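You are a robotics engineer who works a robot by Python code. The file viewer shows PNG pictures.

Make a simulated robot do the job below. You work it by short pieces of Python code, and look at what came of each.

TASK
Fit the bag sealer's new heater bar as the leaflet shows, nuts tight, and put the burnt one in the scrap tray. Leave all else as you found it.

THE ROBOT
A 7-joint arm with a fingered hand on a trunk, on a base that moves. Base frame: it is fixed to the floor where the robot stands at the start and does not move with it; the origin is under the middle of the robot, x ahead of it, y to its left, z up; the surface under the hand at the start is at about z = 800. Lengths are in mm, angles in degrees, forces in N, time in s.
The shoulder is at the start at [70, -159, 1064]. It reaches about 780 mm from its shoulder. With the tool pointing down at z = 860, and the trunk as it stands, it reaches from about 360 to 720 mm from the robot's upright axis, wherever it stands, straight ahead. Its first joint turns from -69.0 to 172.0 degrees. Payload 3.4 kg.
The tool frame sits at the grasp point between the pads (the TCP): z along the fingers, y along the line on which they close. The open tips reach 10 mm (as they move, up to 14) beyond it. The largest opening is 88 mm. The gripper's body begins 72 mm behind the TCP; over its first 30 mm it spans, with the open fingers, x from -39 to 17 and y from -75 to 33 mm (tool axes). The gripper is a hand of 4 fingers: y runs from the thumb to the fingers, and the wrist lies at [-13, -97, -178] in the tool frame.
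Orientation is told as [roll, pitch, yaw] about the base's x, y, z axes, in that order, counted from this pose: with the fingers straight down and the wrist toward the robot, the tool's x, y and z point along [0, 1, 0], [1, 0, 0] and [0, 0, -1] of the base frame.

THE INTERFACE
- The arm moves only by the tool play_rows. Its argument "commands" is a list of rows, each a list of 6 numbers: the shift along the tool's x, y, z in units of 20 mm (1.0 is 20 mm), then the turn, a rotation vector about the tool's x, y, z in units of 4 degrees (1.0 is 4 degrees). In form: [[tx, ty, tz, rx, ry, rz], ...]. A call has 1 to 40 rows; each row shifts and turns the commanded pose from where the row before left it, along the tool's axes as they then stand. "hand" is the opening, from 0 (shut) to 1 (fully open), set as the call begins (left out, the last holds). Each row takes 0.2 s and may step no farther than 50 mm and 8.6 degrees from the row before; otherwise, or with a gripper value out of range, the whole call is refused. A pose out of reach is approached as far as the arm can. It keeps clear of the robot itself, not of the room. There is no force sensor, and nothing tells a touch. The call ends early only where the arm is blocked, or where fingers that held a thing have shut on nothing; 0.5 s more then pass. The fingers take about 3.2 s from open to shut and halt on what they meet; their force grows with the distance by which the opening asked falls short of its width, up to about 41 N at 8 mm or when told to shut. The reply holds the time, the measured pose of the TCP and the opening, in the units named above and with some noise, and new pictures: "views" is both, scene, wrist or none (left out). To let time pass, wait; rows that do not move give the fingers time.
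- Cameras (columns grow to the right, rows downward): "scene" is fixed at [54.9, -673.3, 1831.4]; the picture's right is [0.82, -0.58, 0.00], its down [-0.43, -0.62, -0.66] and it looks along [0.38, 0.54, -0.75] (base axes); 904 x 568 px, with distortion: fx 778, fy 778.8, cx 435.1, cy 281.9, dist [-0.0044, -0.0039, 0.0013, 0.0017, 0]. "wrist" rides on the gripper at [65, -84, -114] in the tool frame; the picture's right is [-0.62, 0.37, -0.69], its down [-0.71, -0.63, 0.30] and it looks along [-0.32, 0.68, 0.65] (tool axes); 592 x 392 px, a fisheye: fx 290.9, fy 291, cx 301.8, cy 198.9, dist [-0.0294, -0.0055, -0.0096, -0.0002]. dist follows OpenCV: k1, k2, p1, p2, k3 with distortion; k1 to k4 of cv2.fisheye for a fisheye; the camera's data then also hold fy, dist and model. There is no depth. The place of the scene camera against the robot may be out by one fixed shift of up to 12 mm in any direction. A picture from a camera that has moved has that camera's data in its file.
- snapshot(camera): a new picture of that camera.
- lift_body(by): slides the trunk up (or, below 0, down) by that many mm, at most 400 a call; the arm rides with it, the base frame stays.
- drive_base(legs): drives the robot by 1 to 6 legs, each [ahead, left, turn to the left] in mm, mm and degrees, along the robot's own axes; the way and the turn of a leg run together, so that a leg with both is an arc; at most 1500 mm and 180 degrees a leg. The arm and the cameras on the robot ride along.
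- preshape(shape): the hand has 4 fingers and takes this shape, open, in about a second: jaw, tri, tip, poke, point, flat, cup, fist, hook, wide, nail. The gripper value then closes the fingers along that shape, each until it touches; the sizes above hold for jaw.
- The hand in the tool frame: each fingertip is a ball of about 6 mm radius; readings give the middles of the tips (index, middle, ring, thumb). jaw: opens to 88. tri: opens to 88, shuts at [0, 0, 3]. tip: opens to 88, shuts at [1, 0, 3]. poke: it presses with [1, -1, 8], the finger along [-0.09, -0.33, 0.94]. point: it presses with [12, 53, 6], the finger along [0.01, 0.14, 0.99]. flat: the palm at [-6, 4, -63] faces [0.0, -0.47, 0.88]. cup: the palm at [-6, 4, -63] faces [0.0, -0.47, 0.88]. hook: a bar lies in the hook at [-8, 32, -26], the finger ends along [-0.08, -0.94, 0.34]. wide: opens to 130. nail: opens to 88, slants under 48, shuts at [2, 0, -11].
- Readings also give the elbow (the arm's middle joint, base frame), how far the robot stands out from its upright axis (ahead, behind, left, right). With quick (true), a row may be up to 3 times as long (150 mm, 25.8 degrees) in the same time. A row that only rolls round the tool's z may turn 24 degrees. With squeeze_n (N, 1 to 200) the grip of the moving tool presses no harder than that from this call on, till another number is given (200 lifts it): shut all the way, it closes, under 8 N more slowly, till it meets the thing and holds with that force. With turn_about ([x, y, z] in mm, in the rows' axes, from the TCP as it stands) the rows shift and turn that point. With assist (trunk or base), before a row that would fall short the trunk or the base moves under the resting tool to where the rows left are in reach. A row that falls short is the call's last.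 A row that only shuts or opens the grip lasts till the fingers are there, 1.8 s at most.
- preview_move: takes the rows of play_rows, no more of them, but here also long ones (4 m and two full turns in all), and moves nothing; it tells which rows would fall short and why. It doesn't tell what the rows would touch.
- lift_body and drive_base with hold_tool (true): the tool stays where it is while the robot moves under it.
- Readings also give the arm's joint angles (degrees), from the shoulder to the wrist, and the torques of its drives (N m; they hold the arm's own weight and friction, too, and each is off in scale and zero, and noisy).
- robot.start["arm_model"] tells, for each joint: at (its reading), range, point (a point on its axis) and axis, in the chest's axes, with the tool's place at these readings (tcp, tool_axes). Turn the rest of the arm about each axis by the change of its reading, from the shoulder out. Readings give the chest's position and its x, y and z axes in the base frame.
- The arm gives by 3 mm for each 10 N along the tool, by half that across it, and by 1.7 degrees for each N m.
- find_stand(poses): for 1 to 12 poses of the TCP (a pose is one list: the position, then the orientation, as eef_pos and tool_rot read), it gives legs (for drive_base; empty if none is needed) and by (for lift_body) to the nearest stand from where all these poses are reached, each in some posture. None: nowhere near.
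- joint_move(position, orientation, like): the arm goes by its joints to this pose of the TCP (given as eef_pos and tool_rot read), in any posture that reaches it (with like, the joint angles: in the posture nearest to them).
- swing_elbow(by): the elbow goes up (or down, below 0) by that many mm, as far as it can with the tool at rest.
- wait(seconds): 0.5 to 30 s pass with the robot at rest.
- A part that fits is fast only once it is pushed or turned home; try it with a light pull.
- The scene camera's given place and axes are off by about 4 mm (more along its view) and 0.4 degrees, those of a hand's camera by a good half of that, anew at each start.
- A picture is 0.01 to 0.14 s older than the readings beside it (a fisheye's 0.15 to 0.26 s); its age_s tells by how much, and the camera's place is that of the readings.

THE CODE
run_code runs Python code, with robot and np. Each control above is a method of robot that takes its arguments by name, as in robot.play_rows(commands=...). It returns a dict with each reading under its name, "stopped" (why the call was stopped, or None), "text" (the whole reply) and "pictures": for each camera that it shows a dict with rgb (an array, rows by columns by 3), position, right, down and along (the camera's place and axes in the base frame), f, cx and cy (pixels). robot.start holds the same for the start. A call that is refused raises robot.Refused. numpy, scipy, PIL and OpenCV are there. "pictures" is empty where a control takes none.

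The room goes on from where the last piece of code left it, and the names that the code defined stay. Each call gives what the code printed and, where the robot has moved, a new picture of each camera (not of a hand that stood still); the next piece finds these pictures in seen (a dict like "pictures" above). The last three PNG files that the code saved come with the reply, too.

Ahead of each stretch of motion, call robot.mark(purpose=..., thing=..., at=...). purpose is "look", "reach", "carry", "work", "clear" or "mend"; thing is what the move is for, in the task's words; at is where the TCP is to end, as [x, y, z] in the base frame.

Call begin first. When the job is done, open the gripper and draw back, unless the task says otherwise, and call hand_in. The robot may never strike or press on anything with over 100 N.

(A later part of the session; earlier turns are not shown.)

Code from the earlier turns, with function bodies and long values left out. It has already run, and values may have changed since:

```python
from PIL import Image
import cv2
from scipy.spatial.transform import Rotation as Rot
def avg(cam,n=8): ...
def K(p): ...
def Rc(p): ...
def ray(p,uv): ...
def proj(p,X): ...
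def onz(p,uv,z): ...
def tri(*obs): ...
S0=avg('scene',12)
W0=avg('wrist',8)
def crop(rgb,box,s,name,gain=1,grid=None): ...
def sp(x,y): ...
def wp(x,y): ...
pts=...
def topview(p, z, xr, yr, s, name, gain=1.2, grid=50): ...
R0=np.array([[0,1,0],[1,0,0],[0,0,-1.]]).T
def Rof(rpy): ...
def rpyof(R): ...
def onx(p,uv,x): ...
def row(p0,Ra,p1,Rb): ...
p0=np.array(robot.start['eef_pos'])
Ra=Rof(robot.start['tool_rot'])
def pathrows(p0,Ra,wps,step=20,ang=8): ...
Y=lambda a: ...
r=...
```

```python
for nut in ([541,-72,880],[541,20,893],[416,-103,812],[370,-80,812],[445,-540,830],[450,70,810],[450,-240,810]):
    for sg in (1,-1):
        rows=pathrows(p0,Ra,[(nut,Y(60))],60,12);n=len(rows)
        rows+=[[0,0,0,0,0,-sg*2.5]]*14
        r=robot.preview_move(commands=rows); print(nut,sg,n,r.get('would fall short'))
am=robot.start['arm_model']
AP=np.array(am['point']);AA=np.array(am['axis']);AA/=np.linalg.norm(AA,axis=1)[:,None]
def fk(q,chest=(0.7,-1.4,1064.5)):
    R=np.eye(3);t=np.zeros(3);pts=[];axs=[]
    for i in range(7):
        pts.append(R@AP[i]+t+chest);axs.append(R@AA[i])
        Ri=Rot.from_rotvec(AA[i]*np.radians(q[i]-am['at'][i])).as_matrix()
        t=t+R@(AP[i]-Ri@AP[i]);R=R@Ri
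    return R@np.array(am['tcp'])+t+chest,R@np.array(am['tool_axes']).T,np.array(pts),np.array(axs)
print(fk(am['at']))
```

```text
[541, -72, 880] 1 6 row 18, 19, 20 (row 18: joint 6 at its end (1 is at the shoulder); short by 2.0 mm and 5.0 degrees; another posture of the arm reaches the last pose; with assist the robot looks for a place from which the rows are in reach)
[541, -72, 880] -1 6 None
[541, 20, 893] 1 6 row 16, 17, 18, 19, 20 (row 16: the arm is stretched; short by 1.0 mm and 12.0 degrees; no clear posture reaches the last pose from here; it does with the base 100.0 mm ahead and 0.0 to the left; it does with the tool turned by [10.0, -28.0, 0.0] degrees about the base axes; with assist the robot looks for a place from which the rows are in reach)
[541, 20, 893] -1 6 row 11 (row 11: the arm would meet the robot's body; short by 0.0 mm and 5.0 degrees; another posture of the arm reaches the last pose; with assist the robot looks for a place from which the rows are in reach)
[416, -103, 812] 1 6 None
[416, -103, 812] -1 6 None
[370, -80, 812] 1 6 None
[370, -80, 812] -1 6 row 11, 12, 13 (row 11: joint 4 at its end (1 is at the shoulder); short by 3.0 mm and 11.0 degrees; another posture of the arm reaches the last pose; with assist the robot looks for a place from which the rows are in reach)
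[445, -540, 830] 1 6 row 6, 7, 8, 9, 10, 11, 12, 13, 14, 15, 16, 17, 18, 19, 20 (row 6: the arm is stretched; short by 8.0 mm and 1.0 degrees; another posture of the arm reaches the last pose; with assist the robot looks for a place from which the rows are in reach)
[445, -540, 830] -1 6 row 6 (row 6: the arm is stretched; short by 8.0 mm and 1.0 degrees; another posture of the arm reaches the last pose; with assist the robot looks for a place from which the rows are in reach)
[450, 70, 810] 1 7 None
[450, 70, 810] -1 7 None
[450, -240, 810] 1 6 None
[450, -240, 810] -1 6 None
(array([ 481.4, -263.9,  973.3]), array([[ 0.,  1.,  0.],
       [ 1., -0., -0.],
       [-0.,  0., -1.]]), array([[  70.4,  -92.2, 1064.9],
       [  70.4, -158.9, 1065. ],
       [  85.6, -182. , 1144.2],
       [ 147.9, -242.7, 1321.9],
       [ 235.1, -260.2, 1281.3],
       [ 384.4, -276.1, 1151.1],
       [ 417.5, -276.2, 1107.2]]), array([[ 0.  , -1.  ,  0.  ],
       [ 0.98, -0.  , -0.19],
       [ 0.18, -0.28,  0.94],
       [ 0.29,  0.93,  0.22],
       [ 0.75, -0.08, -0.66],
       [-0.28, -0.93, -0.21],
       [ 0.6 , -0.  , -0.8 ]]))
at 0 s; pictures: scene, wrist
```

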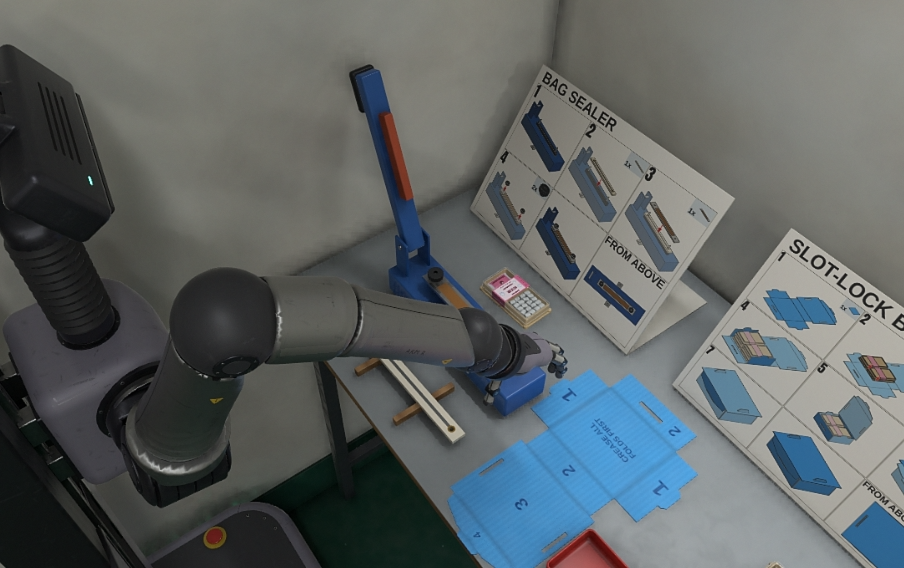

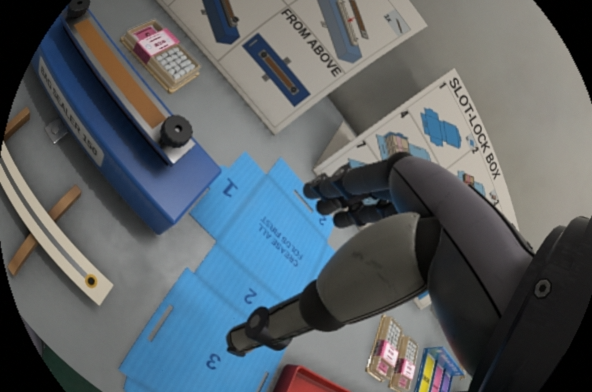

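```python
from scipy.spatial.transform import Slerp
CP=np.array(robot.start['eef_pos'],float);CR=R0.copy();LOG=[]
def show(r):
    print('t',r['clock'],'pos',r['eef_pos'],'rot',r['tool_rot'],'open',r['opening'],'stop',r['stopped'])
    print('   cmd',CP.round(1),rpyof(CR).round(1),'tips',r['fingertips'])
    print('   q',r['joint angles'],'tau',r['joint torques'],'chest',r['chest position'])
def apply(rows,p,R):
    for w in rows:
        p=p+R@np.array(w[:3])*20;R=R@Rot.from_rotvec(np.radians(np.array(w[3:])*4)).as_matrix()
    return p,R
def play(rows,quiet=False,**kw):
    global CP,CR,LAST
    rows=[[float(round(x,5)) for x in w] for w in rows]
    r=robot.play_rows(commands=rows,**kw);CP,CR=apply(rows,CP,CR);LAST=r
    LOG.append({k:v for k,v in r.items() if k!='pictures'}|{'CP':CP.copy(),'CR':CR.copy()})
    if not quiet or r['stopped']: show(r)
    if r['stopped']: print(r['text'])
    return r
def plan(pts,Rend=None,step=30,ang=7.5,blend=25,rot_span=(0,1),nmin=1):
    # rounded polyline, eased speed
    P=[CP]+[np.array(p,float) for p in pts];Rend=CR if Rend is None else Rend
    dense=[P[0]]
    for i in range(1,len(P)-1):
        a,b,c=P[i-1],P[i],P[i+1];la=np.linalg.norm(a-b);lc=np.linalg.norm(c-b)
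        s=b+(a-b)/la*min(blend,la/2);e=b+(c-b)/lc*min(blend,lc/2)
        for t in np.linspace(0,1,12): dense.append((1-t)**2*s+2*t*(1-t)*b+t*t*e)
    dense.append(P[-1]);dense=np.array(dense)
    L=np.r_[0,np.cumsum(np.linalg.norm(np.diff(dense,axis=0),axis=1))]
    rv=Rot.from_matrix(CR.T@Rend).as_rotvec()
    for n in range(nmin,41):
        t=np.arange(1,n+1)/n;s=0.45*t+0.55*(3*t**2-2*t**3)
        rows=[];pp,RR=CP,CR
        for si in s:
            p2=np.array([np.interp(si*L[-1],L,dense[:,k]) for k in range(3)]) if L[-1]>1e-6 else P[-1]
            f=np.clip((si-rot_span[0])/(rot_span[1]-rot_span[0]),0,1)
            R2=CR@Rot.from_rotvec(rv*f).as_matrix();rows.append(row(pp,RR,p2,R2));pp,RR=p2,R2
        a=np.array(rows)
        if np.linalg.norm(a[:,:3],axis=1).max()*20<=step and np.linalg.norm(a[:,3:],axis=1).max()*4<=ang: break
    return rows
def go(pts,Rend=None,step=30,ang=7.5,blend=25,rot_span=(0,1),nmin=1,**kw):
    rows=plan(pts,Rend,step,ang,blend,rot_span,nmin)
    pv=robot.preview_move(commands=[[float(x) for x in w] for w in rows]).get('would fall short')
    if pv and 'assist' not in kw: raise Exception('preview: '+pv)
    return play(rows,**kw)
robot.mark(purpose='reach',thing='right thumb nut',at=[541,-165,892])
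r=robot.preshape(shape='tri');show(r)
r=go([[541,-165,940]],Y(-10),hand=44/88)
W1=avg('wrist',4);S1=avg('scene',6)
crop(W1,(0,0,592,392),2.2,'a.png',1.3,50)
```

```text
t 0.9 pos [481.0, -263.2, 971.3] rot [0.1, -0.1, 0.0] open 86.2 stop None
   cmd [ 480.9 -263.6  970.9] [0. 0. 0.] tips [[6.8, 48.7, 2.0], [-7.0, 50.1, 3.1], [-21.4, -6.6, -43.8], [-0.1, -49.7, 1.1]]
   q [169.2, 16.0, -14.0, 117.4, -0.3, -12.8, -20.8] tau [7.65, -3.62, 1.37, -3.81, 0.09, 0.37, -0.02] chest [0.7, -1.4, 1064.5]
t 3.5 pos [541.8, -162.8, 941.1] rot [-0.1, 0.1, -9.9] open 43.8 stop None
   cmd [ 541. -165.  940.] [  0.   0. -10.] tips [[7.4, 28.6, 3.1], [-6.7, 27.6, 3.1], [-21.3, -5.6, -46.9], [-0.3, -29.7, 2.1]]
   q [154.3, -7.9, -5.2, 109.2, 13.7, -9.4, -1.2] tau [10.32, 1.47, -0.91, -3.61, -0.04, 0.49, -0.08] chest [1.0, -0.9, 1064.5]
at 4 s; pictures: scene, wrist, a.png
```

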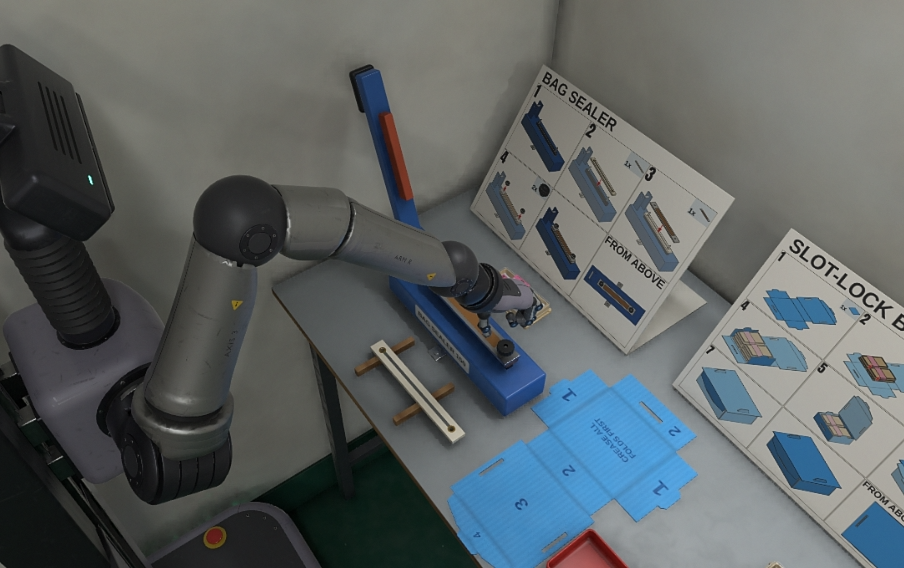

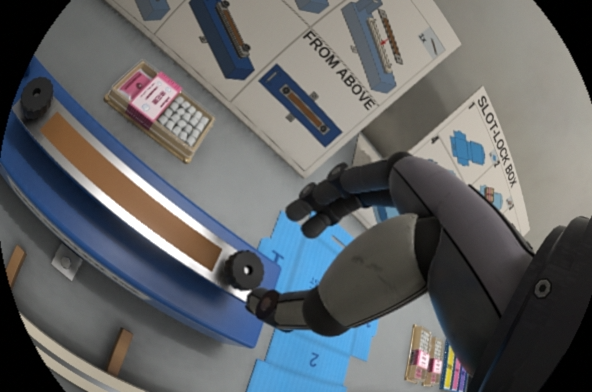

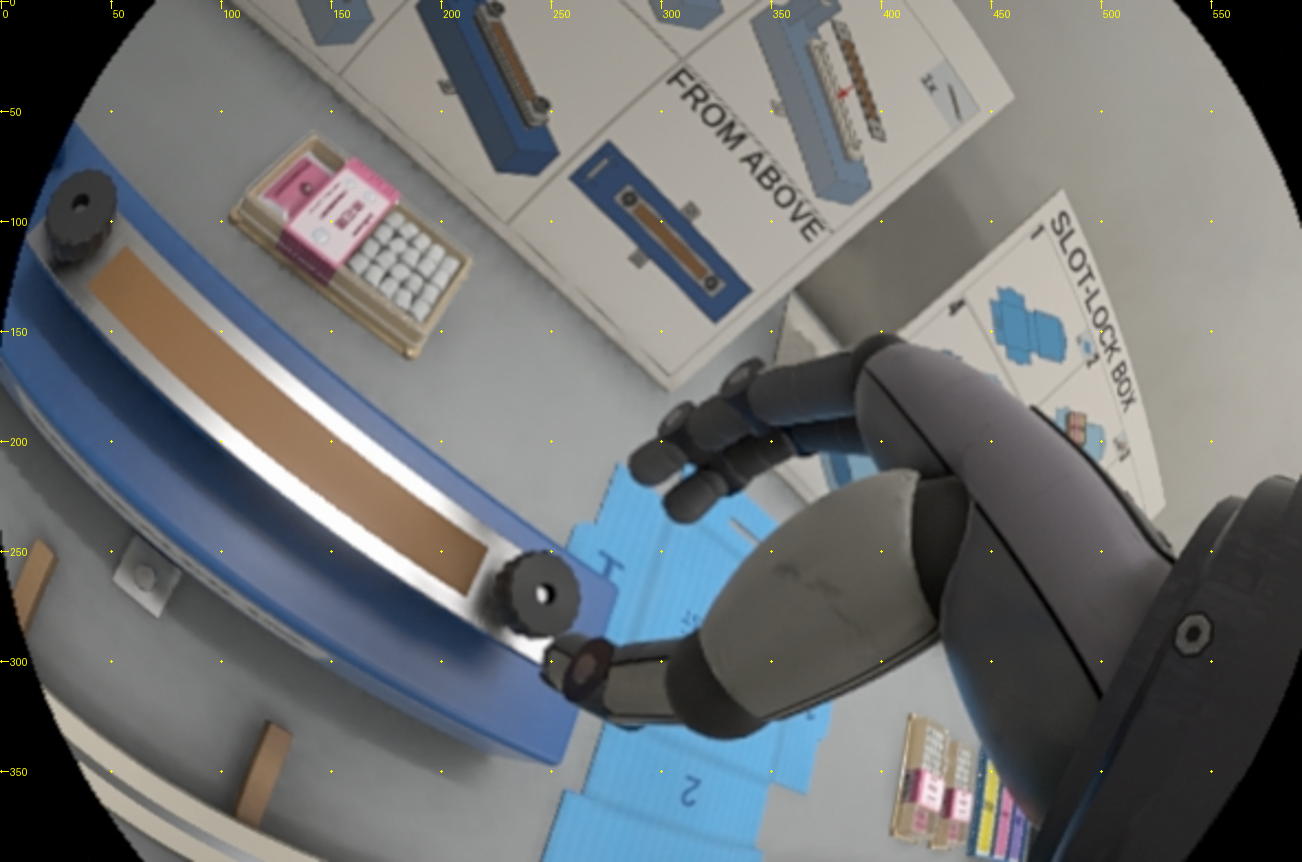

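```python
def multi(items,name,gain=1.4,grid=10):
    ims=[]
    for p,box,s in items:
        crop(p,box,s,'/tmp/t.bmp',gain,grid);ims.append(Image.open('/tmp/t.bmp').copy())
    W=sum(i.width for i in ims)+5*(len(ims)-1);H=max(i.height for i in ims)
    o=Image.new('RGB',(W,H));x=0
    for i in ims:o.paste(i,(x,0));x+=i.width+5
    o.save(name)
multi([(W0,(150,105,210,170),10),(W1,(210,240,270,305),10)],'a.png')
multi([(W0,(55,0,105,40),12),(W1,(10,70,70,135),10)],'b.png')
crop(S1,(350,320,560,460),6,'c.png',1.3,20)
s=robot.snapshot(camera='wrist');print(s['text']);print(W1['position'],seen['wrist']['position'])
print(proj(W1,np.array(LAST['eef_pos'])+np.array(LAST['fingertips'])@Rof(LAST['tool_rot']).T))
```

```text
taken
[ 471.1  -85.  1056.2] [ 471.1  -85.  1056.2]
[[292.59 208.92]
 [306.59 226.31]
 [377.67 271.47]
 [257.57 297.47]]
at 4 s; pictures: a.png, b.png, c.png
```

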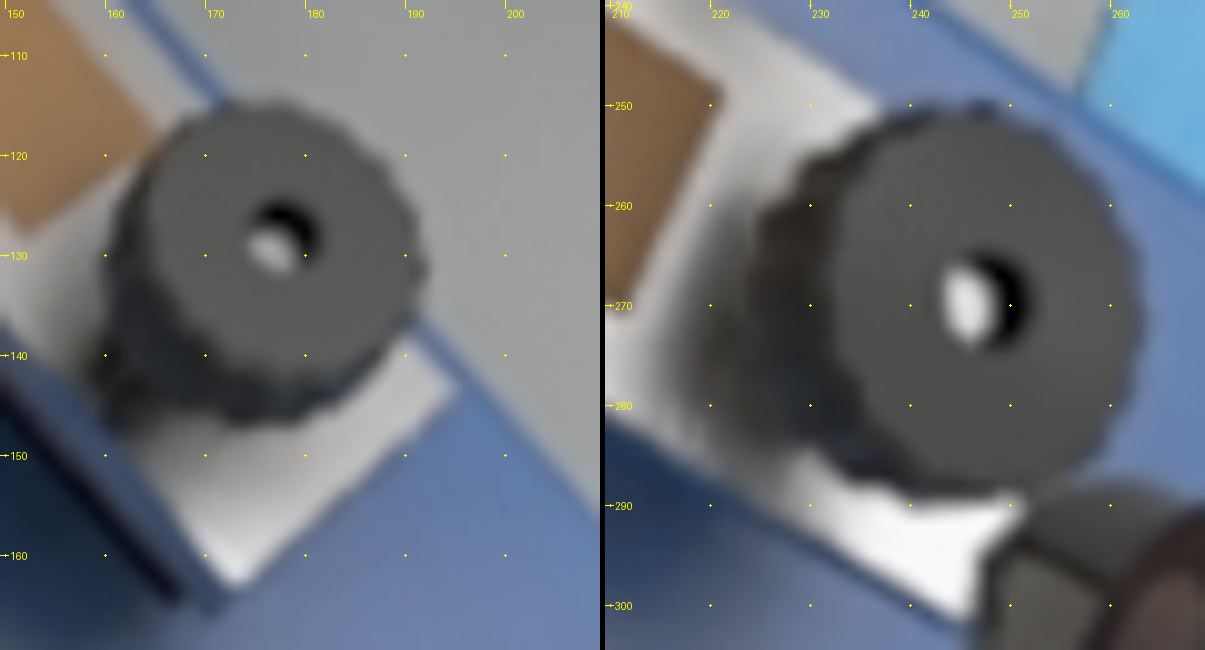

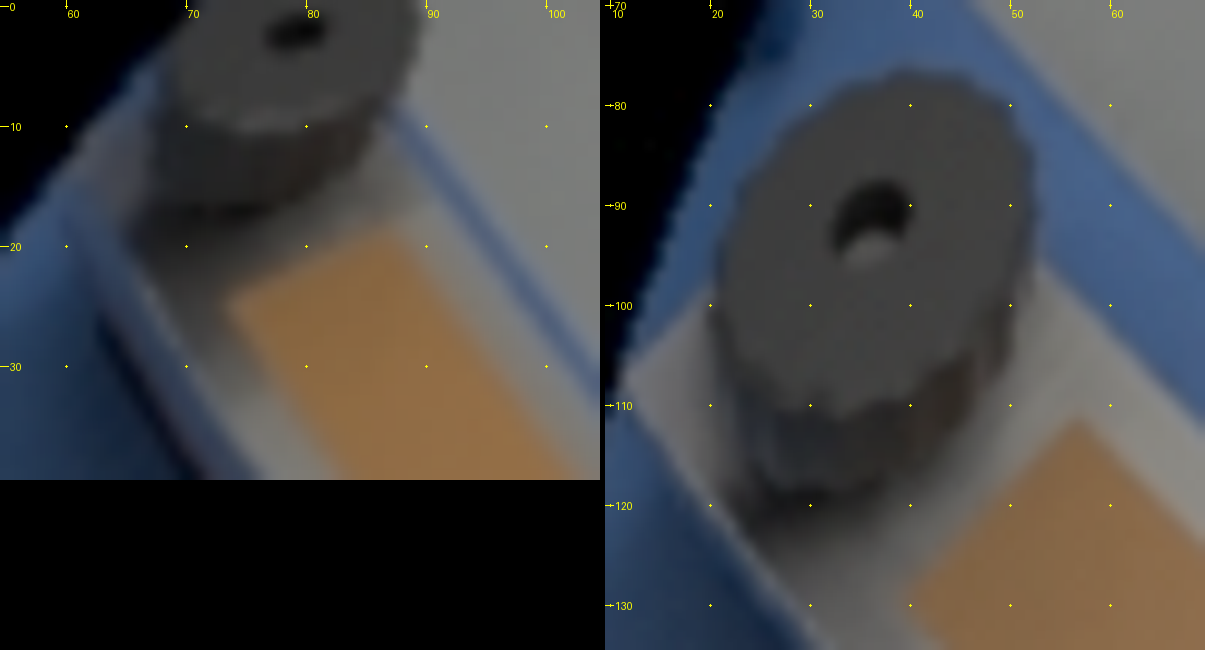

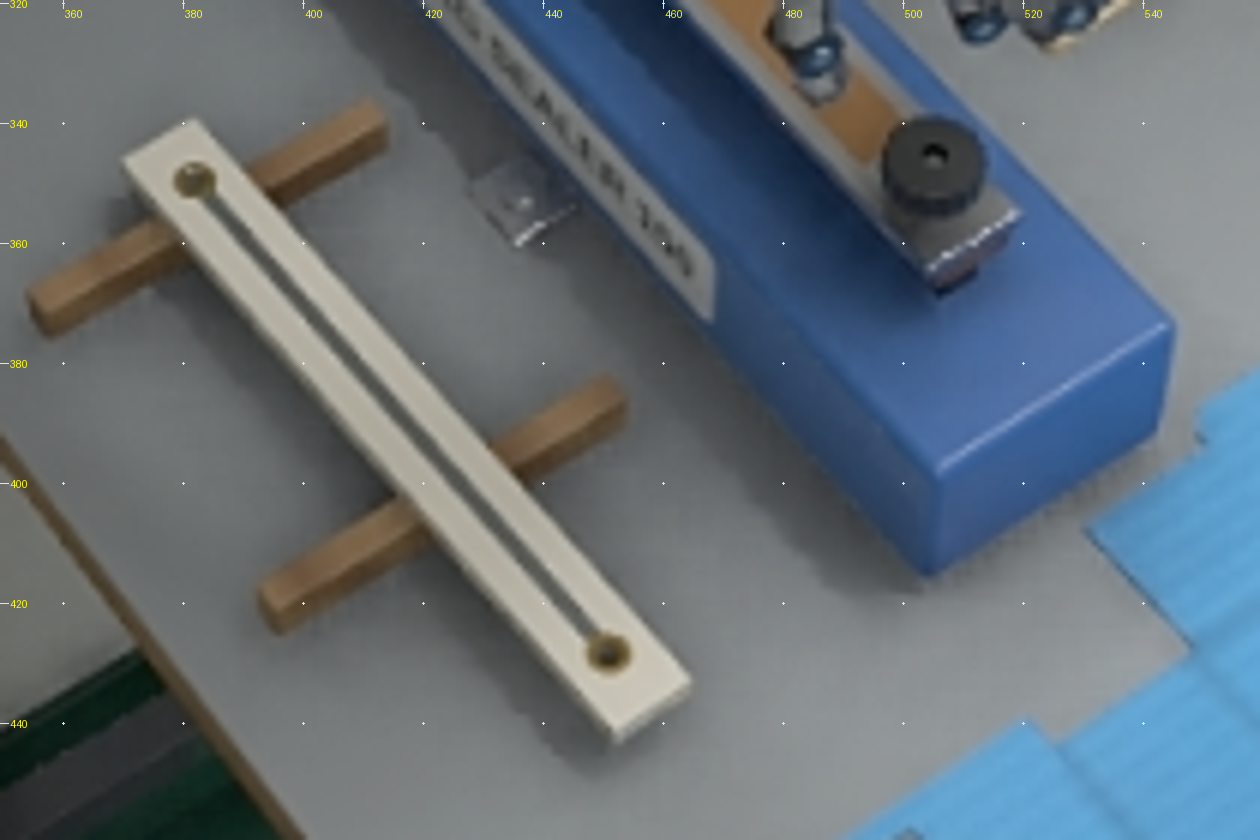

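```python
OBS={}
def ob(n,*a):
    OBS.setdefault(n,[]).extend(a)
ob('nutB',('W0',(177.8,128.2)),('W1',(247.5,269.6)),('S1',(505.1,345.5)))
ob('nutA',('W0',(79.1,2.1)),('W1',(36.1,91.8)),('S0',sp(478,261)))
ob('tapeB1',('W0',(152.0,128.3)),('W1',(211.7,271.5)))
ob('tapeB2',('W0',(165.8,118.0)),('W1',(221.7,248.6)))
ob('tapeA1',('W0',(73.2,24.6)),('W1',(39.2,128.6)),('S0',sp(486,338)))
ob('tapeA2',('W0',(87.2,18.2)),('W1',(57.0,111.0)),('S0',sp(531,314)))
q=lambda x,y:(x/2.2-.5,y/2.2-.5)
ob('bodyN',('W0',wp(610,783)),('W1',q(559,764)),('S0',sp(830,893)))
ob('bodyF',('W0',wp(775,600)),('W1',q(618,590)),('S0',sp(1028,768)))
ob('card2',('W0',wp(655,937)),('W1',q(563,790)),('S0',sp(905,1102)))
ob('leaf',('W0',wp(960,472)),('W1',q(671,393)),('S0',(626.5,353.5)))
ob('calc',('W0',wp(597,324)),('W1',q(414,360)),('S0',sp(927,540)))
ob('tab',('W0',wp(191,502)),('W1',q(160,617)),('S1',(435.8,360.6)))
for n,o in OBS.items():
    X,res=tri(*[(globals()[k],uv) for k,uv in o if k[0]=='W'])
    print(n,X,res,[(proj(S0,X)-uv).round(1) for k,uv in o if k[0]=='S'])
```

```text
nutB [ 537.4 -165.7  903.5] [0.5 0.5] [array([-1.5, -4.1])]
nutA [536.5  12.  905.2] [1. 1.] [array([-1. , -3.5])]
tapeB1 [ 528.4 -149.8  889.3] [0.6 0.6] []
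tapeB2 [ 545.8 -149.5  889.1] [0.7 0.7] []
tapeA1 [528.8  -2.3 887.7] [1. 1.] [array([-1.4, -4.1])]
tapeA2 [545.3  -4.  889.8] [1. 1.] [array([-1.4, -4. ])]
bodyN [ 500.1 -219.   859.7] [0.7 0.7] [array([-1.1, -3.2])]
bodyF [ 575.2 -218.5  860.1] [0.6 0.6] [array([-1.9, -3. ])]
card2 [ 497.5 -262.9  806.2] [0.1 0.1] [array([-1.5, -4. ])]
leaf [ 729.2 -240.   814.1] [0.9 0.9] [array([-4.5, -3.6])]
calc [ 631.3 -105.8  815.1] [0.8 0.8] [array([-2.9, -4.1])]
tab [477.2 -73.4 810.2] [0.9 0.9] [array([-1.2, -4.7])]
at 4 s; pictures: none, as the robot has not moved
```

```python
multi([(W0,(295,170,360,235),9),(W1,(275,190,340,250),9)],'a.png',1.8)
multi([(W0,(215,300,280,365),9),(W1,(235,275,300,340),9)],'b.png',1.8)
from PIL import ImageDraw
def tiles(items,name,h=10,s=10,cols=6,gain=1.4):
    n=len(items);w=2*h*s;o=Image.new('RGB',(cols*(w+4),-(-n//cols)*(w+4)))
    for i,(lab,p,uv) in enumerate(items):
        M=np.array([[1/s,0,uv[0]-h+.5/s],[0,1/s,uv[1]-h+.5/s]])
        a=cv2.warpAffine((255*(p['rgb']/255.)**(1/gain)).astype(np.uint8),M,(w,w),flags=cv2.INTER_CUBIC|cv2.WARP_INVERSE_MAP)
        im=Image.fromarray(a);d=ImageDraw.Draw(im);c=w/2
        d.ellipse([c-2,c-2,c+2,c+2],outline=(255,0,0));d.text((2,2),lab,fill=(255,255,0))
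        o.paste(im,((i%cols)*(w+4),(i//cols)*(w+4)))
    o.save(name)
tiles([(n+' '+k,globals()[k],uv) for n,o in OBS.items() for k,uv in o],'c.png')
```

```text
at 4 s; pictures: a.png, b.png, c.png
```

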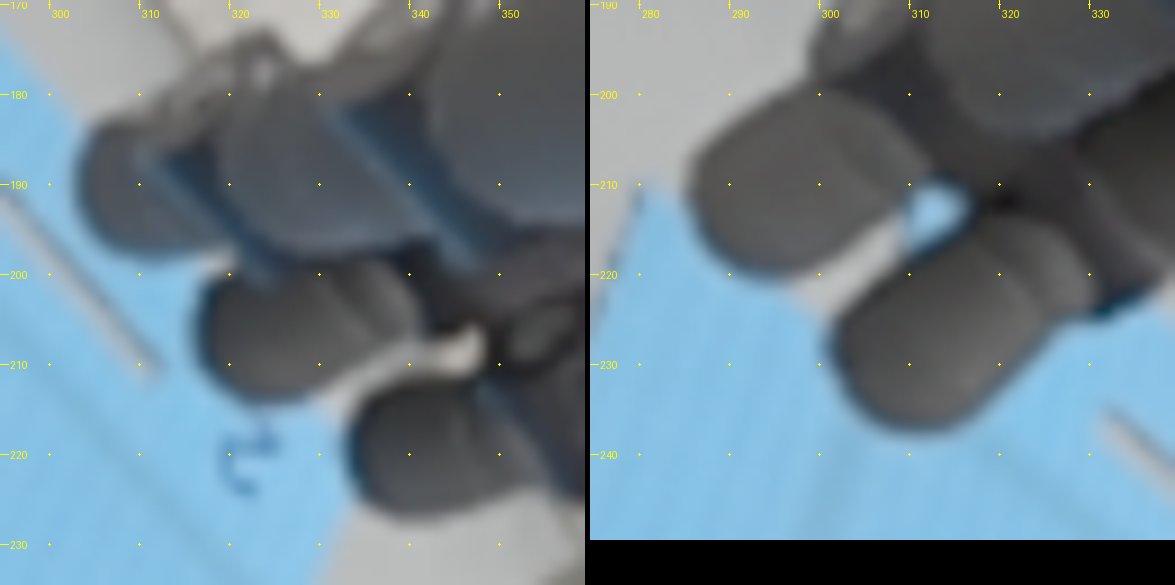

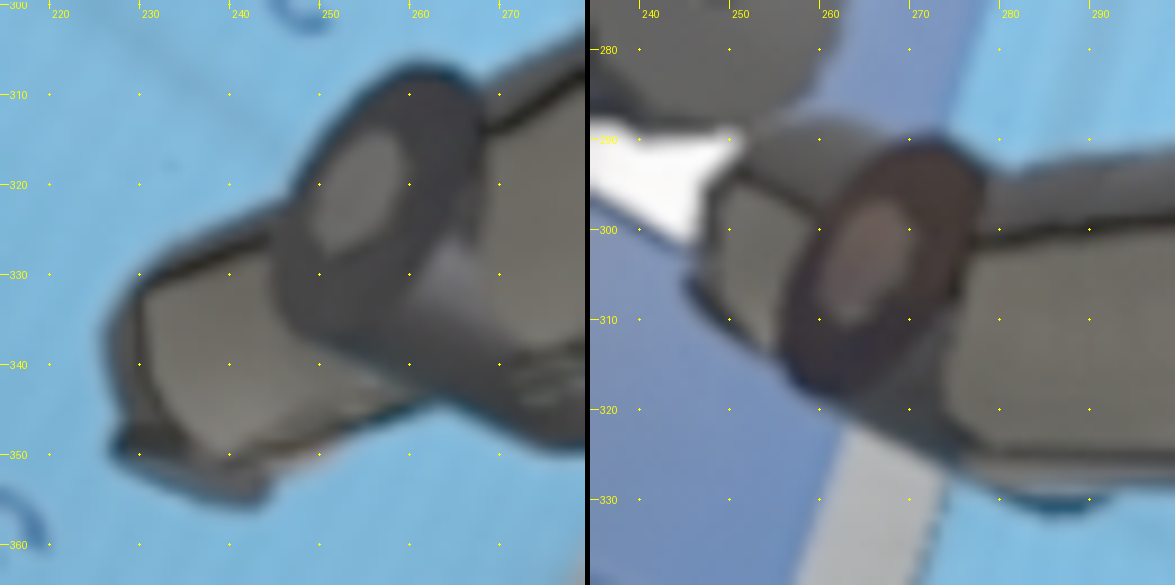

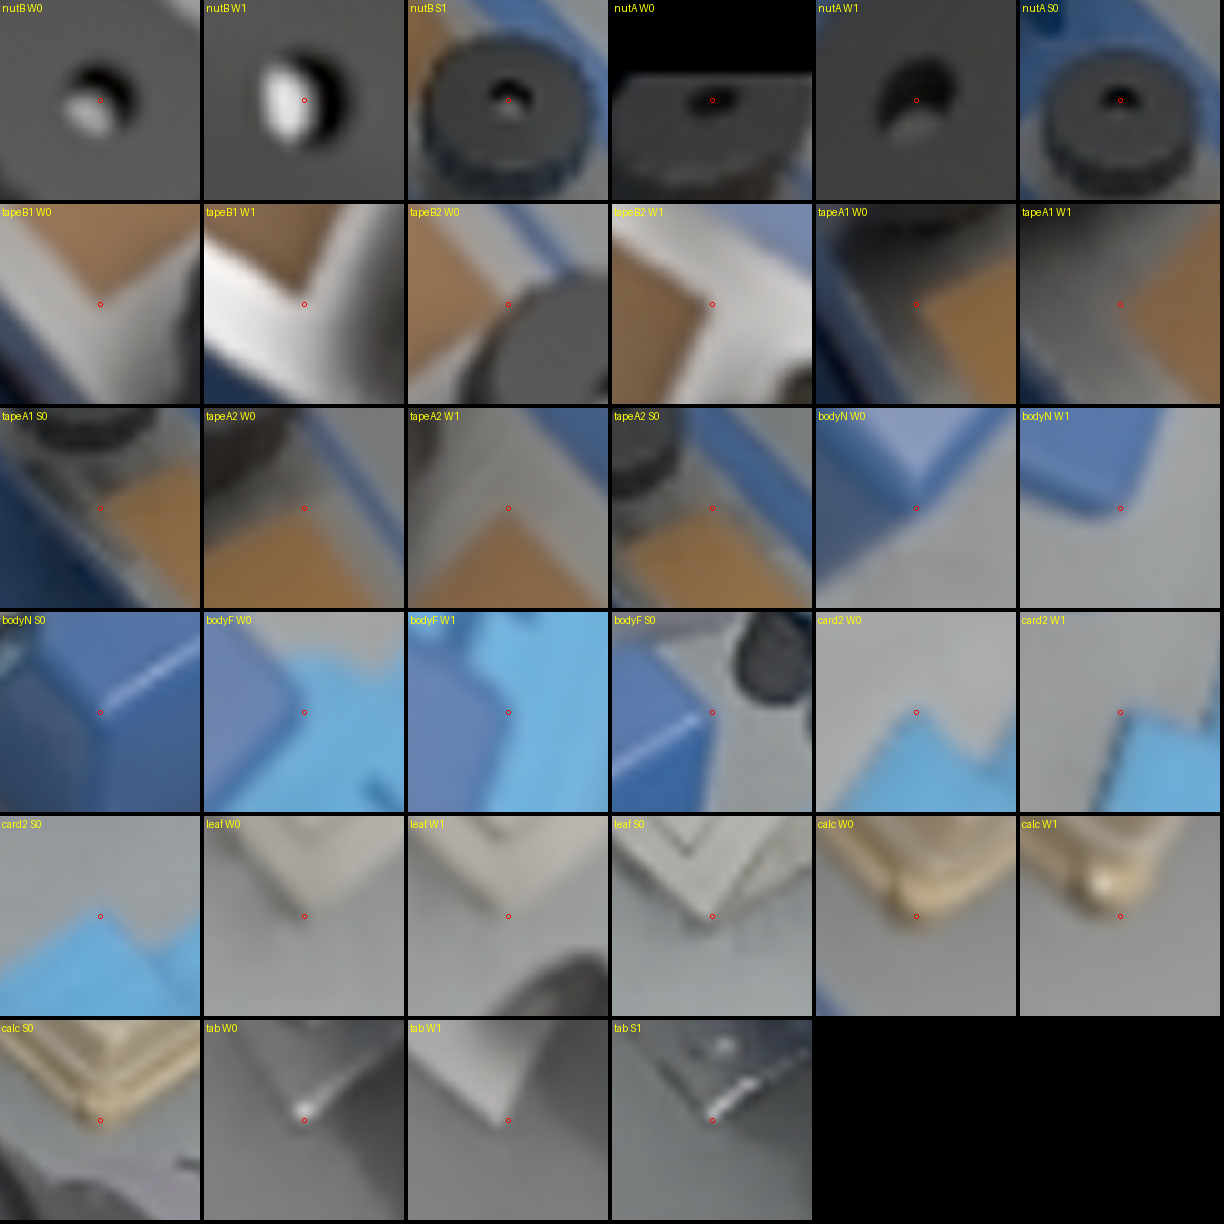

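```python
from scipy.optimize import least_squares
def tag(p,r):
    p['tp']=np.array(r['eef_pos']);p['tR']=Rof(r['tool_rot']);p['tips']=np.array(r['fingertips']);p['CP']=CP.copy();p['CR']=CR.copy();return p
tag(W0,robot.start);W0['CP']=np.array(robot.start['eef_pos']);W0['CR']=R0;tag(W1,LAST)
for p in (W0,W1): print(p['tR'].T@(p['position']-p['tp']),(p['tR'].T@Rc(p)).round(4).tolist())
MP=np.mean([p['tR'].T@(p['position']-p['tp']) for p in (W0,W1)],0)
MR=Rot.from_matrix([p['tR'].T@Rc(p) for p in (W0,W1)]).mean().as_matrix()
TIPOBS=[('W0',0,(311.5,189.8)),('W0',1,(324.8,206)),('W0',2,(341.3,219.5)),('W1',0,(295.2,211)),('W1',1,(311.2,228.3)),('W1',3,(260,300.5))]
def mk(p,pos,R):
    q=dict(p);q['position']=pos;q['right'],q['down'],q['along']=R.T;return q
rv=lambda d:Rot.from_rotvec(np.radians(d)).as_matrix()
CAL=dict(m=np.zeros(6),s=np.zeros(6),d={})
def wcam(p,m=None,d=np.zeros(6),tool=False):
    m=CAL['m'] if m is None else m
    if tool: return mk(p,MP+m[:3],rv(m[3:])@MR)
    R=rv(d[3:])@p['tR'];return mk(p,p['tp']+d[:3]+R@(MP+m[:3]),R@rv(m[3:])@MR)
def scam(p,s=None):
    s=CAL['s'] if s is None else s
    return mk(p,p['position']+s[:3],rv(s[3:])@Rc(p))
def cam(k):
    p=globals()[k]
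    return scam(p) if k[0]=='S' else wcam(p,d=CAL['d'].get(k,np.zeros(6)))
SAMEZ=[(['nutA','nutB'],.3),(['tapeA1','tapeA2','tapeB1','tapeB2'],.2),(['bodyN','bodyF'],.3),(['card2','leaf','calc','tab'],2)]
SIG={'bodyN':1,'bodyF':1,'calc':1,'leaf':1}
def BA(verbose=True):
    names=list(OBS);ws=sorted({k for o in OBS.values() for k,_ in o if k[0]=='W'})
    X0=np.array([tri(*[(cam(k),uv) for k,uv in OBS[n]])[0] for n in names])
    by={}
    for i,n in enumerate(names):
        for k,uv in OBS[n]: by.setdefault(k,[]).append((i,uv,SIG.get(n,.4)))
    def f(x,rep=False):
        m,s=x[:6],x[6:12];D=x[12:12+6*len(ws)].reshape(-1,6);X=x[12+6*len(ws):].reshape(-1,3)
        r=[m[:3]/1.6,m[3:]/.2,s[:3]/6,s[3:]/.3,(D[:,:3]/.4).ravel(),(D[:,3:]/.1).ravel()]
        for k,l in by.items():
            c=scam(globals()[k],s) if k[0]=='S' else wcam(globals()[k],m,D[ws.index(k)])
            e=proj(c,X[[i for i,_,_ in l]])-np.array([uv for _,uv,_ in l])
            if rep:
                for (i,_,sg),ee in zip(l,e):
                    if np.abs(ee).max()>2*sg: print('  resid',k,names[i],ee)
            r.append((e/np.array([sg for _,_,sg in l])[:,None]).ravel())
        for k,i,uv in TIPOBS:
            e=proj(wcam(globals()[k],m,tool=True),globals()[k]['tips'][i])-uv;r.append(e/.8)
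            if rep and np.abs(e).max()>1.2: print('  tip',k,i,e)
        for g,sg in SAMEZ:
            z=np.array([X[names.index(n),2] for n in g]);r.append((z-z.mean())/sg)
        return np.concatenate(r)
    x0=np.r_[CAL['m'],CAL['s'],np.zeros(6*len(ws)),X0.ravel()]
    o=least_squares(f,x0);x=o.x;sd=np.sqrt(np.diag(np.linalg.inv(o.jac.T@o.jac)))
    CAL['m'],CAL['s']=x[:6],x[6:12];CAL['d']={k:x[12+6*i:18+6*i] for i,k in enumerate(ws)}
    X=x[12+6*len(ws):].reshape(-1,3);SD=sd[12+6*len(ws):].reshape(-1,3);CAL['X']=dict(zip(names,X))
    f(x,True);print('cost',o.cost,'dof',len(o.fun)-len(x),'mount',x[:6],sd[:6],'scene',x[6:12])
    if verbose:
        for k in ws: print(k,CAL['d'][k])
        for n,a,b in zip(names,X,SD): print(n,a,b)
BA()
```

```text
[  65.6   -82.7  -115.94] [[-0.6209, -0.7144, -0.3229], [0.37, -0.63, 0.6827], [-0.6912, 0.3045, 0.6555]]
[  64.29  -83.22 -115.07] [[-0.6192, -0.7146, -0.3254], [0.3688, -0.6305, 0.683], [-0.6933, 0.3028, 0.654]]
  tip W0 0 [0.18 1.71]
  tip W0 2 [-0.65 -1.32]
cost 19.275612530833005 dof 56 mount [-0.05  1.34  3.06  0.04  0.05  0.01] [0.59 0.66 0.79 0.16 0.15 0.14] scene [-0.22 -1.61  3.06  0.25  0.03 -0.11]
W0 [ 0.39 -0.07  0.15  0.04 -0.04 -0.1 ]
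W1 [-0.39  0.08 -0.17 -0.04  0.02  0.06]
nutB [ 539.8  -166.28  898.67] [0.79 0.62 1.04]
nutA [539.97  14.8  898.76] [1.01 1.1  1.11]
tapeB1 [ 530.99 -150.3   883.65] [0.79 0.63 1.09]
tapeB2 [ 548.68 -149.98  883.61] [0.84 0.63 1.09]
tapeA1 [531.06  -1.51 883.56] [0.95 1.   1.11]
tapeA2 [548.68  -2.   883.6 ] [0.99 0.99 1.11]
bodyN [ 501.76 -219.45  855.57] [0.98 0.93 1.47]
bodyF [ 577.7  -219.19  855.56] [1.25 0.98 1.47]
card2 [ 499.14 -263.75  801.41] [0.9  0.87 1.42]
leaf [ 738.43 -242.64  804.24] [2.25 1.29 2.02]
calc [ 638.54 -105.24  804.37] [1.86 1.11 2.21]
tab [479.01 -72.86 803.97] [0.89 0.87 1.53]
at 4 s; pictures: none, as the robot has not moved
```

```python
MP=np.array([65,-84,-114.])
def tag(p,r):
    p['ep']=np.array(r['eef_pos']);p['eR']=Rof(r['tool_rot']);p['tips']=np.array(r['fingertips']);p['CP']=CP.copy();p['CR']=CR.copy()
    p['tR']=Rot.from_matrix(Rc(p)@MR.T).as_matrix();p['tp']=p['position']-p['tR']@MP
    return p
tag(W0,robot.start);W0['CP']=np.array(robot.start['eef_pos']);W0['CR']=R0;tag(W1,LAST)
def pinfo(p): print('cam-tcp',p['tp'],rpyof(p['tR']),'| eef',p['ep'],rpyof(p['eR']),'| cmd',p['CP'],rpyof(p['CR']))
pinfo(W0);pinfo(W1)
print(fk(LAST['joint angles'],LAST['chest position'])[0],LAST['chest axes'])
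BA()
```

```text
cam-tcp [ 482.18 -262.79  972.72] [ 0.08 -0.08  0.03] | eef [ 480.9 -263.6  970.9] [ 0.  -0.1  0. ] | cmd [ 480.9 -263.6  970.9] [0. 0. 0.]
cam-tcp [ 542.43 -163.84  942.3 ] [-0.18  0.08 -9.93] | eef [ 541.8 -162.8  941.1] [-0.1  0.1 -9.9] | cmd [ 541. -165.  940.] [  0.   0. -10.]
[ 541.86 -162.64  942.96] [[1.0, 0.0, -0.0006], [0.0, 1.0, 0.0007], [0.0006, -0.0007, 1.0]]
  tip W0 0 [0.22 1.67]
  tip W0 2 [-0.69 -1.35]
cost 20.013856969648202 dof 56 mount [ 0.21  2.32  1.6   0.05 -0.07  0.03] [0.59 0.66 0.79 0.16 0.15 0.14] scene [ 3.06  3.05 -1.37  0.21  0.   -0.11]
W0 [ 0.36 -0.39 -0.01 -0.04 -0.03 -0.13]
W1 [-0.38  0.38  0.01  0.01  0.02  0.08]
nutB [ 539.66 -166.22  901.74] [0.79 0.62 1.04]
nutA [539.67  12.76 901.85] [1.   1.09 1.11]
tapeB1 [ 530.86 -150.38  887.  ] [0.78 0.63 1.09]
tapeB2 [ 548.35 -150.07  886.97] [0.83 0.63 1.09]
tapeA1 [530.84  -3.41 886.91] [0.94 0.99 1.11]
tapeA2 [548.23  -3.91 886.96] [0.99 0.99 1.11]
bodyN [ 502.   -219.05  858.98] [0.98 0.92 1.46]
bodyF [ 577.26 -218.83  858.97] [1.24 0.97 1.46]
card2 [ 499.36 -263.13  805.32] [0.89 0.87 1.42]
leaf [ 736.56 -242.26  808.13] [2.23 1.28 2.01]
calc [ 637.35 -106.07  808.3 ] [1.85 1.1  2.2 ]
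tab [479.42 -73.92 807.9 ] [0.88 0.86 1.52]
at 4 s; pictures: none, as the robot has not moved
```

```python
def shot(name,n=4,scene=None):
    p=tag(avg('wrist',n),LAST);globals()[name]=p;pinfo(p)
    if scene: globals()[scene]=avg('scene',8)
    return p
robot.mark(purpose='reach',thing='right thumb nut',at=[538.5,-167.4,897.5])
r=go([[538.5,-167.4,897.5]],step=15,hand=38/88)
shot('W2',scene='S2')
print(proj(cam('W2'),[CAL['X'][n] for n in OBS]))
multi([(W2,(230,195,340,325),8)],'a.png',1.7)
tiles([(n,W2,proj(cam('W2'),CAL['X'][n])) for n in OBS],'c.png')
```

```text
t 4.8 pos [538.7, -168.1, 898.1] rot [-0.1, 0.2, -9.9] open 36.3 stop None
   cmd [ 538.5 -167.4  897.5] [  0.   0. -10.] tips [[6.8, 25.7, 3.5], [-7.1, 25.0, 3.4], [-21.3, -5.9, -45.9], [0.2, -24.9, 2.7]]
   q [148.7, -6.1, -4.5, 111.0, 13.4, -1.8, -1.6] tau [10.49, 0.89, -0.56, -3.12, 0.03, 0.46, -0.06] chest [1.1, -1.0, 1064.5]
cam-tcp [ 538.79 -166.94  898.67] [-0.1   0.16 -9.85] | eef [ 538.7 -168.1  898.1] [-0.1  0.2 -9.9] | cmd [ 538.5 -167.4  897.5] [  0.   0. -10.]
[[291.34 251.12]
 [ 42.87  34.58]
 [246.42 254.26]
 [257.33 227.05]
 [ 40.39  77.74]
 [ 63.38  59.34]
 [287.99 346.57]
 [314.85 254.49]
 [282.22 359.68]
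 [327.25 162.27]
 [205.86 138.44]
 [ 68.87 269.55]]
at 5 s; pictures: scene, wrist, a.png, c.png
```

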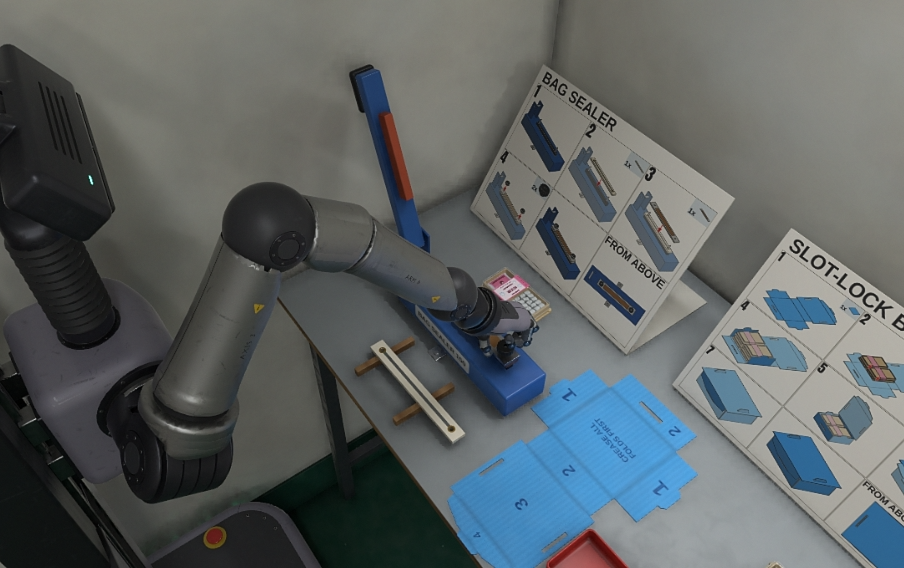

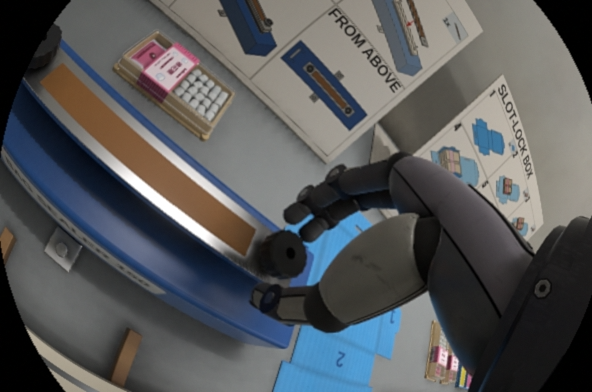

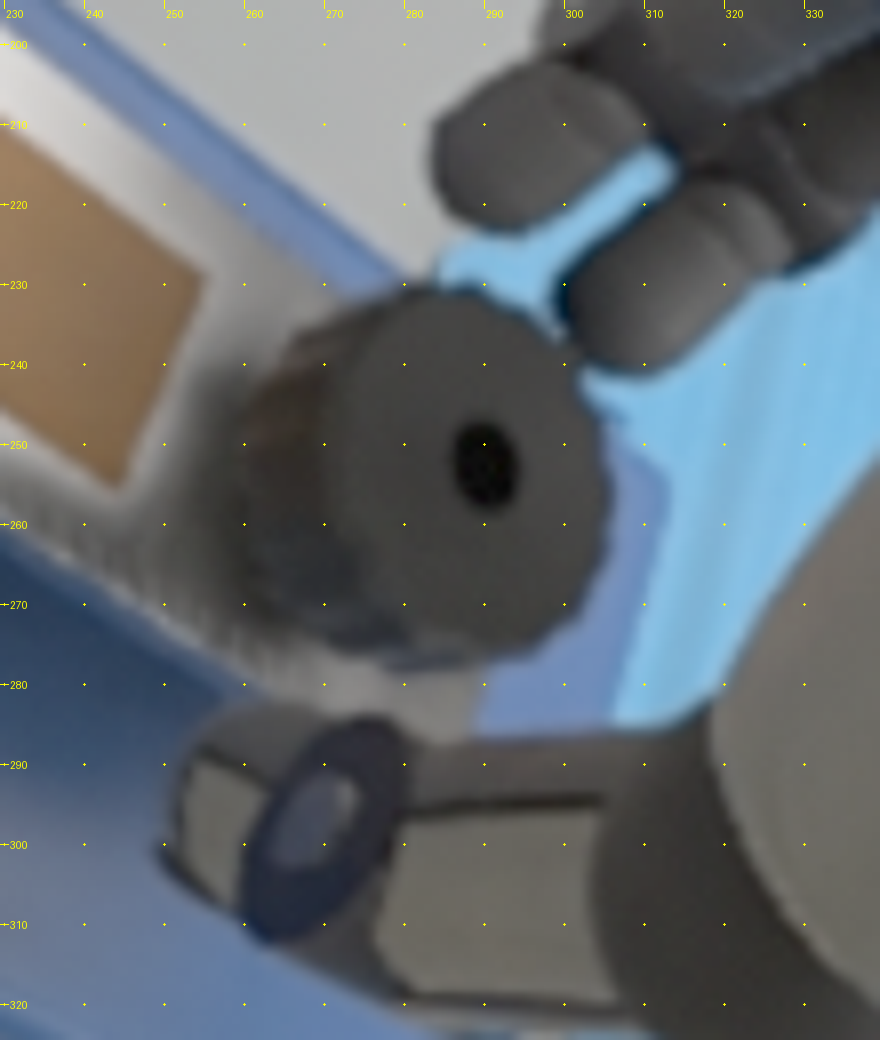

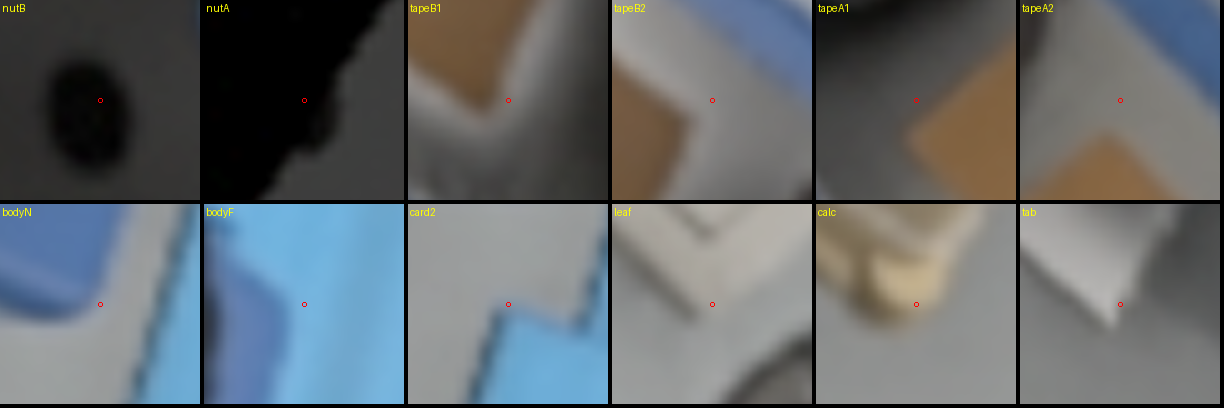

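```python
def addrel(k,d):
    for n,e in d.items():
        uv=proj(cam(k),CAL['X'][n])+np.array(e);ob(n,(k,tuple(uv)))
addrel('W2',dict(nutB=(-1.1,1.6),tapeB1=(-2.2,2.2),tapeB2=(-1.6,1.8),tapeA1=(-1.3,3.7),tapeA2=(-1.2,2.7),bodyN=(-1.2,1.5),bodyF=(-1.2,-.2),card2=(-.6,-.2),leaf=(-.5,2.2),calc=(-.5,2.5),tab=(-.8,2.9)))
TIPOBS+=[('W2',0,(293.2,213.6)),('W2',1,(308.8,232.2)),('W2',3,(264,295.5))]
WS=['W0','W1','W2']
def fuse():
    global OFF
    OFF=np.mean([((globals()[k]['position']-globals()[k]['tR']@MP)+globals()[k]['ep'])/2-globals()[k]['CP'] for k in WS],0)
    for k in WS:
        p=globals()[k];p['tp']=((p['position']-p['tR']@MP)+p['ep']+p['CP']+OFF)/3
    print('OFF',OFF)
fuse();BA()
def intool(k,X):
    p=globals()[k];d=CAL['d'].get(k,np.zeros(6));return (rv(d[3:])@p['tR']).T@(X-p['tp']-d[:3])
print(intool('W2',CAL['X']['nutB']))
```

```text
OFF [0.67 0.65 1.16]
  tip W0 0 [0.22 1.66]
  tip W0 2 [-0.5  -1.22]
  tip W1 3 [0.69 1.24]
  tip W2 3 [-0.42 -2.22]
cost 36.4256202341998 dof 84 mount [ 0.05  3.31  2.5   0.04 -0.12  0.12] [0.53 0.55 0.71 0.15 0.15 0.14] scene [ 3.69  2.3  -1.27  0.16  0.06 -0.12]
W0 [ 0.24 -0.42 -0.05 -0.06 -0.01 -0.09]
W1 [-0.45  0.1  -0.19 -0.03  0.04  0.12]
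W2 [ 0.19  0.31  0.25  0.04 -0.04 -0.08]
nutB [ 540.1  -167.05  899.87] [0.62 0.55 0.86]
nutA [540.01  11.95 899.96] [0.85 0.93 0.95]
tapeB1 [ 531.17 -151.09  884.73] [0.62 0.55 0.92]
tapeB2 [ 548.87 -150.89  884.73] [0.67 0.55 0.92]
tapeA1 [531.28  -4.16 884.65] [0.77 0.82 0.94]
tapeA2 [548.89  -4.55 884.72] [0.81 0.81 0.94]
bodyN [ 502.18 -219.98  856.85] [0.76 0.85 1.17]
bodyF [ 578.13 -219.64  856.81] [1.   0.89 1.18]
card2 [ 499.95 -264.18  803.02] [0.74 0.81 1.16]
leaf [ 736.22 -243.77  806.4 ] [1.96 1.18 1.73]
calc [ 637.28 -107.43  806.62] [1.64 0.86 1.96]
tab [479.35 -74.73 806.17] [0.7  0.7  1.32]
[ 0.08  1.03 -1.15]
at 5 s; pictures: none, as the robot has not moved
```

```python
robot.mark(purpose='reach',thing='right thumb nut',at=[539.1,-167.7,896])
rows=plan([[539.1,-167.7,896]])+[[0]*6]*4
r=play(rows,hand=0.12,squeeze_n=30)
shot('W3');WS.append('W3')
multi([(W3,(230,195,340,325),8)],'a.png',1.9)
```

```text
t 6.4 pos [540.6, -168.3, 896.4] rot [-0.1, 0.1, -9.9] open 17.2 stop None
   cmd [ 539.1 -167.7  896. ] [  0.   0. -10.] tips [[10.1, 14.4, 3.4], [-7.1, 16.4, 2.8], [-20.7, -5.4, -52.9], [-0.1, -13.2, 0.7]]
   q [148.5, -6.0, -4.5, 110.9, 13.3, -1.5, -1.7] tau [10.68, 0.4, -1.01, -3.4, 0.05, 0.16, -0.05] chest [0.8, -0.8, 1063.1]
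cam-tcp [ 540.04 -168.14  896.3 ] [-0.19 -0.06 -9.88] | eef [ 540.6 -168.3  896.4] [-0.1  0.1 -9.9] | cmd [ 539.1 -167.7  896. ] [  0.   0. -10.]
at 6 s; pictures: scene, wrist, a.png
```

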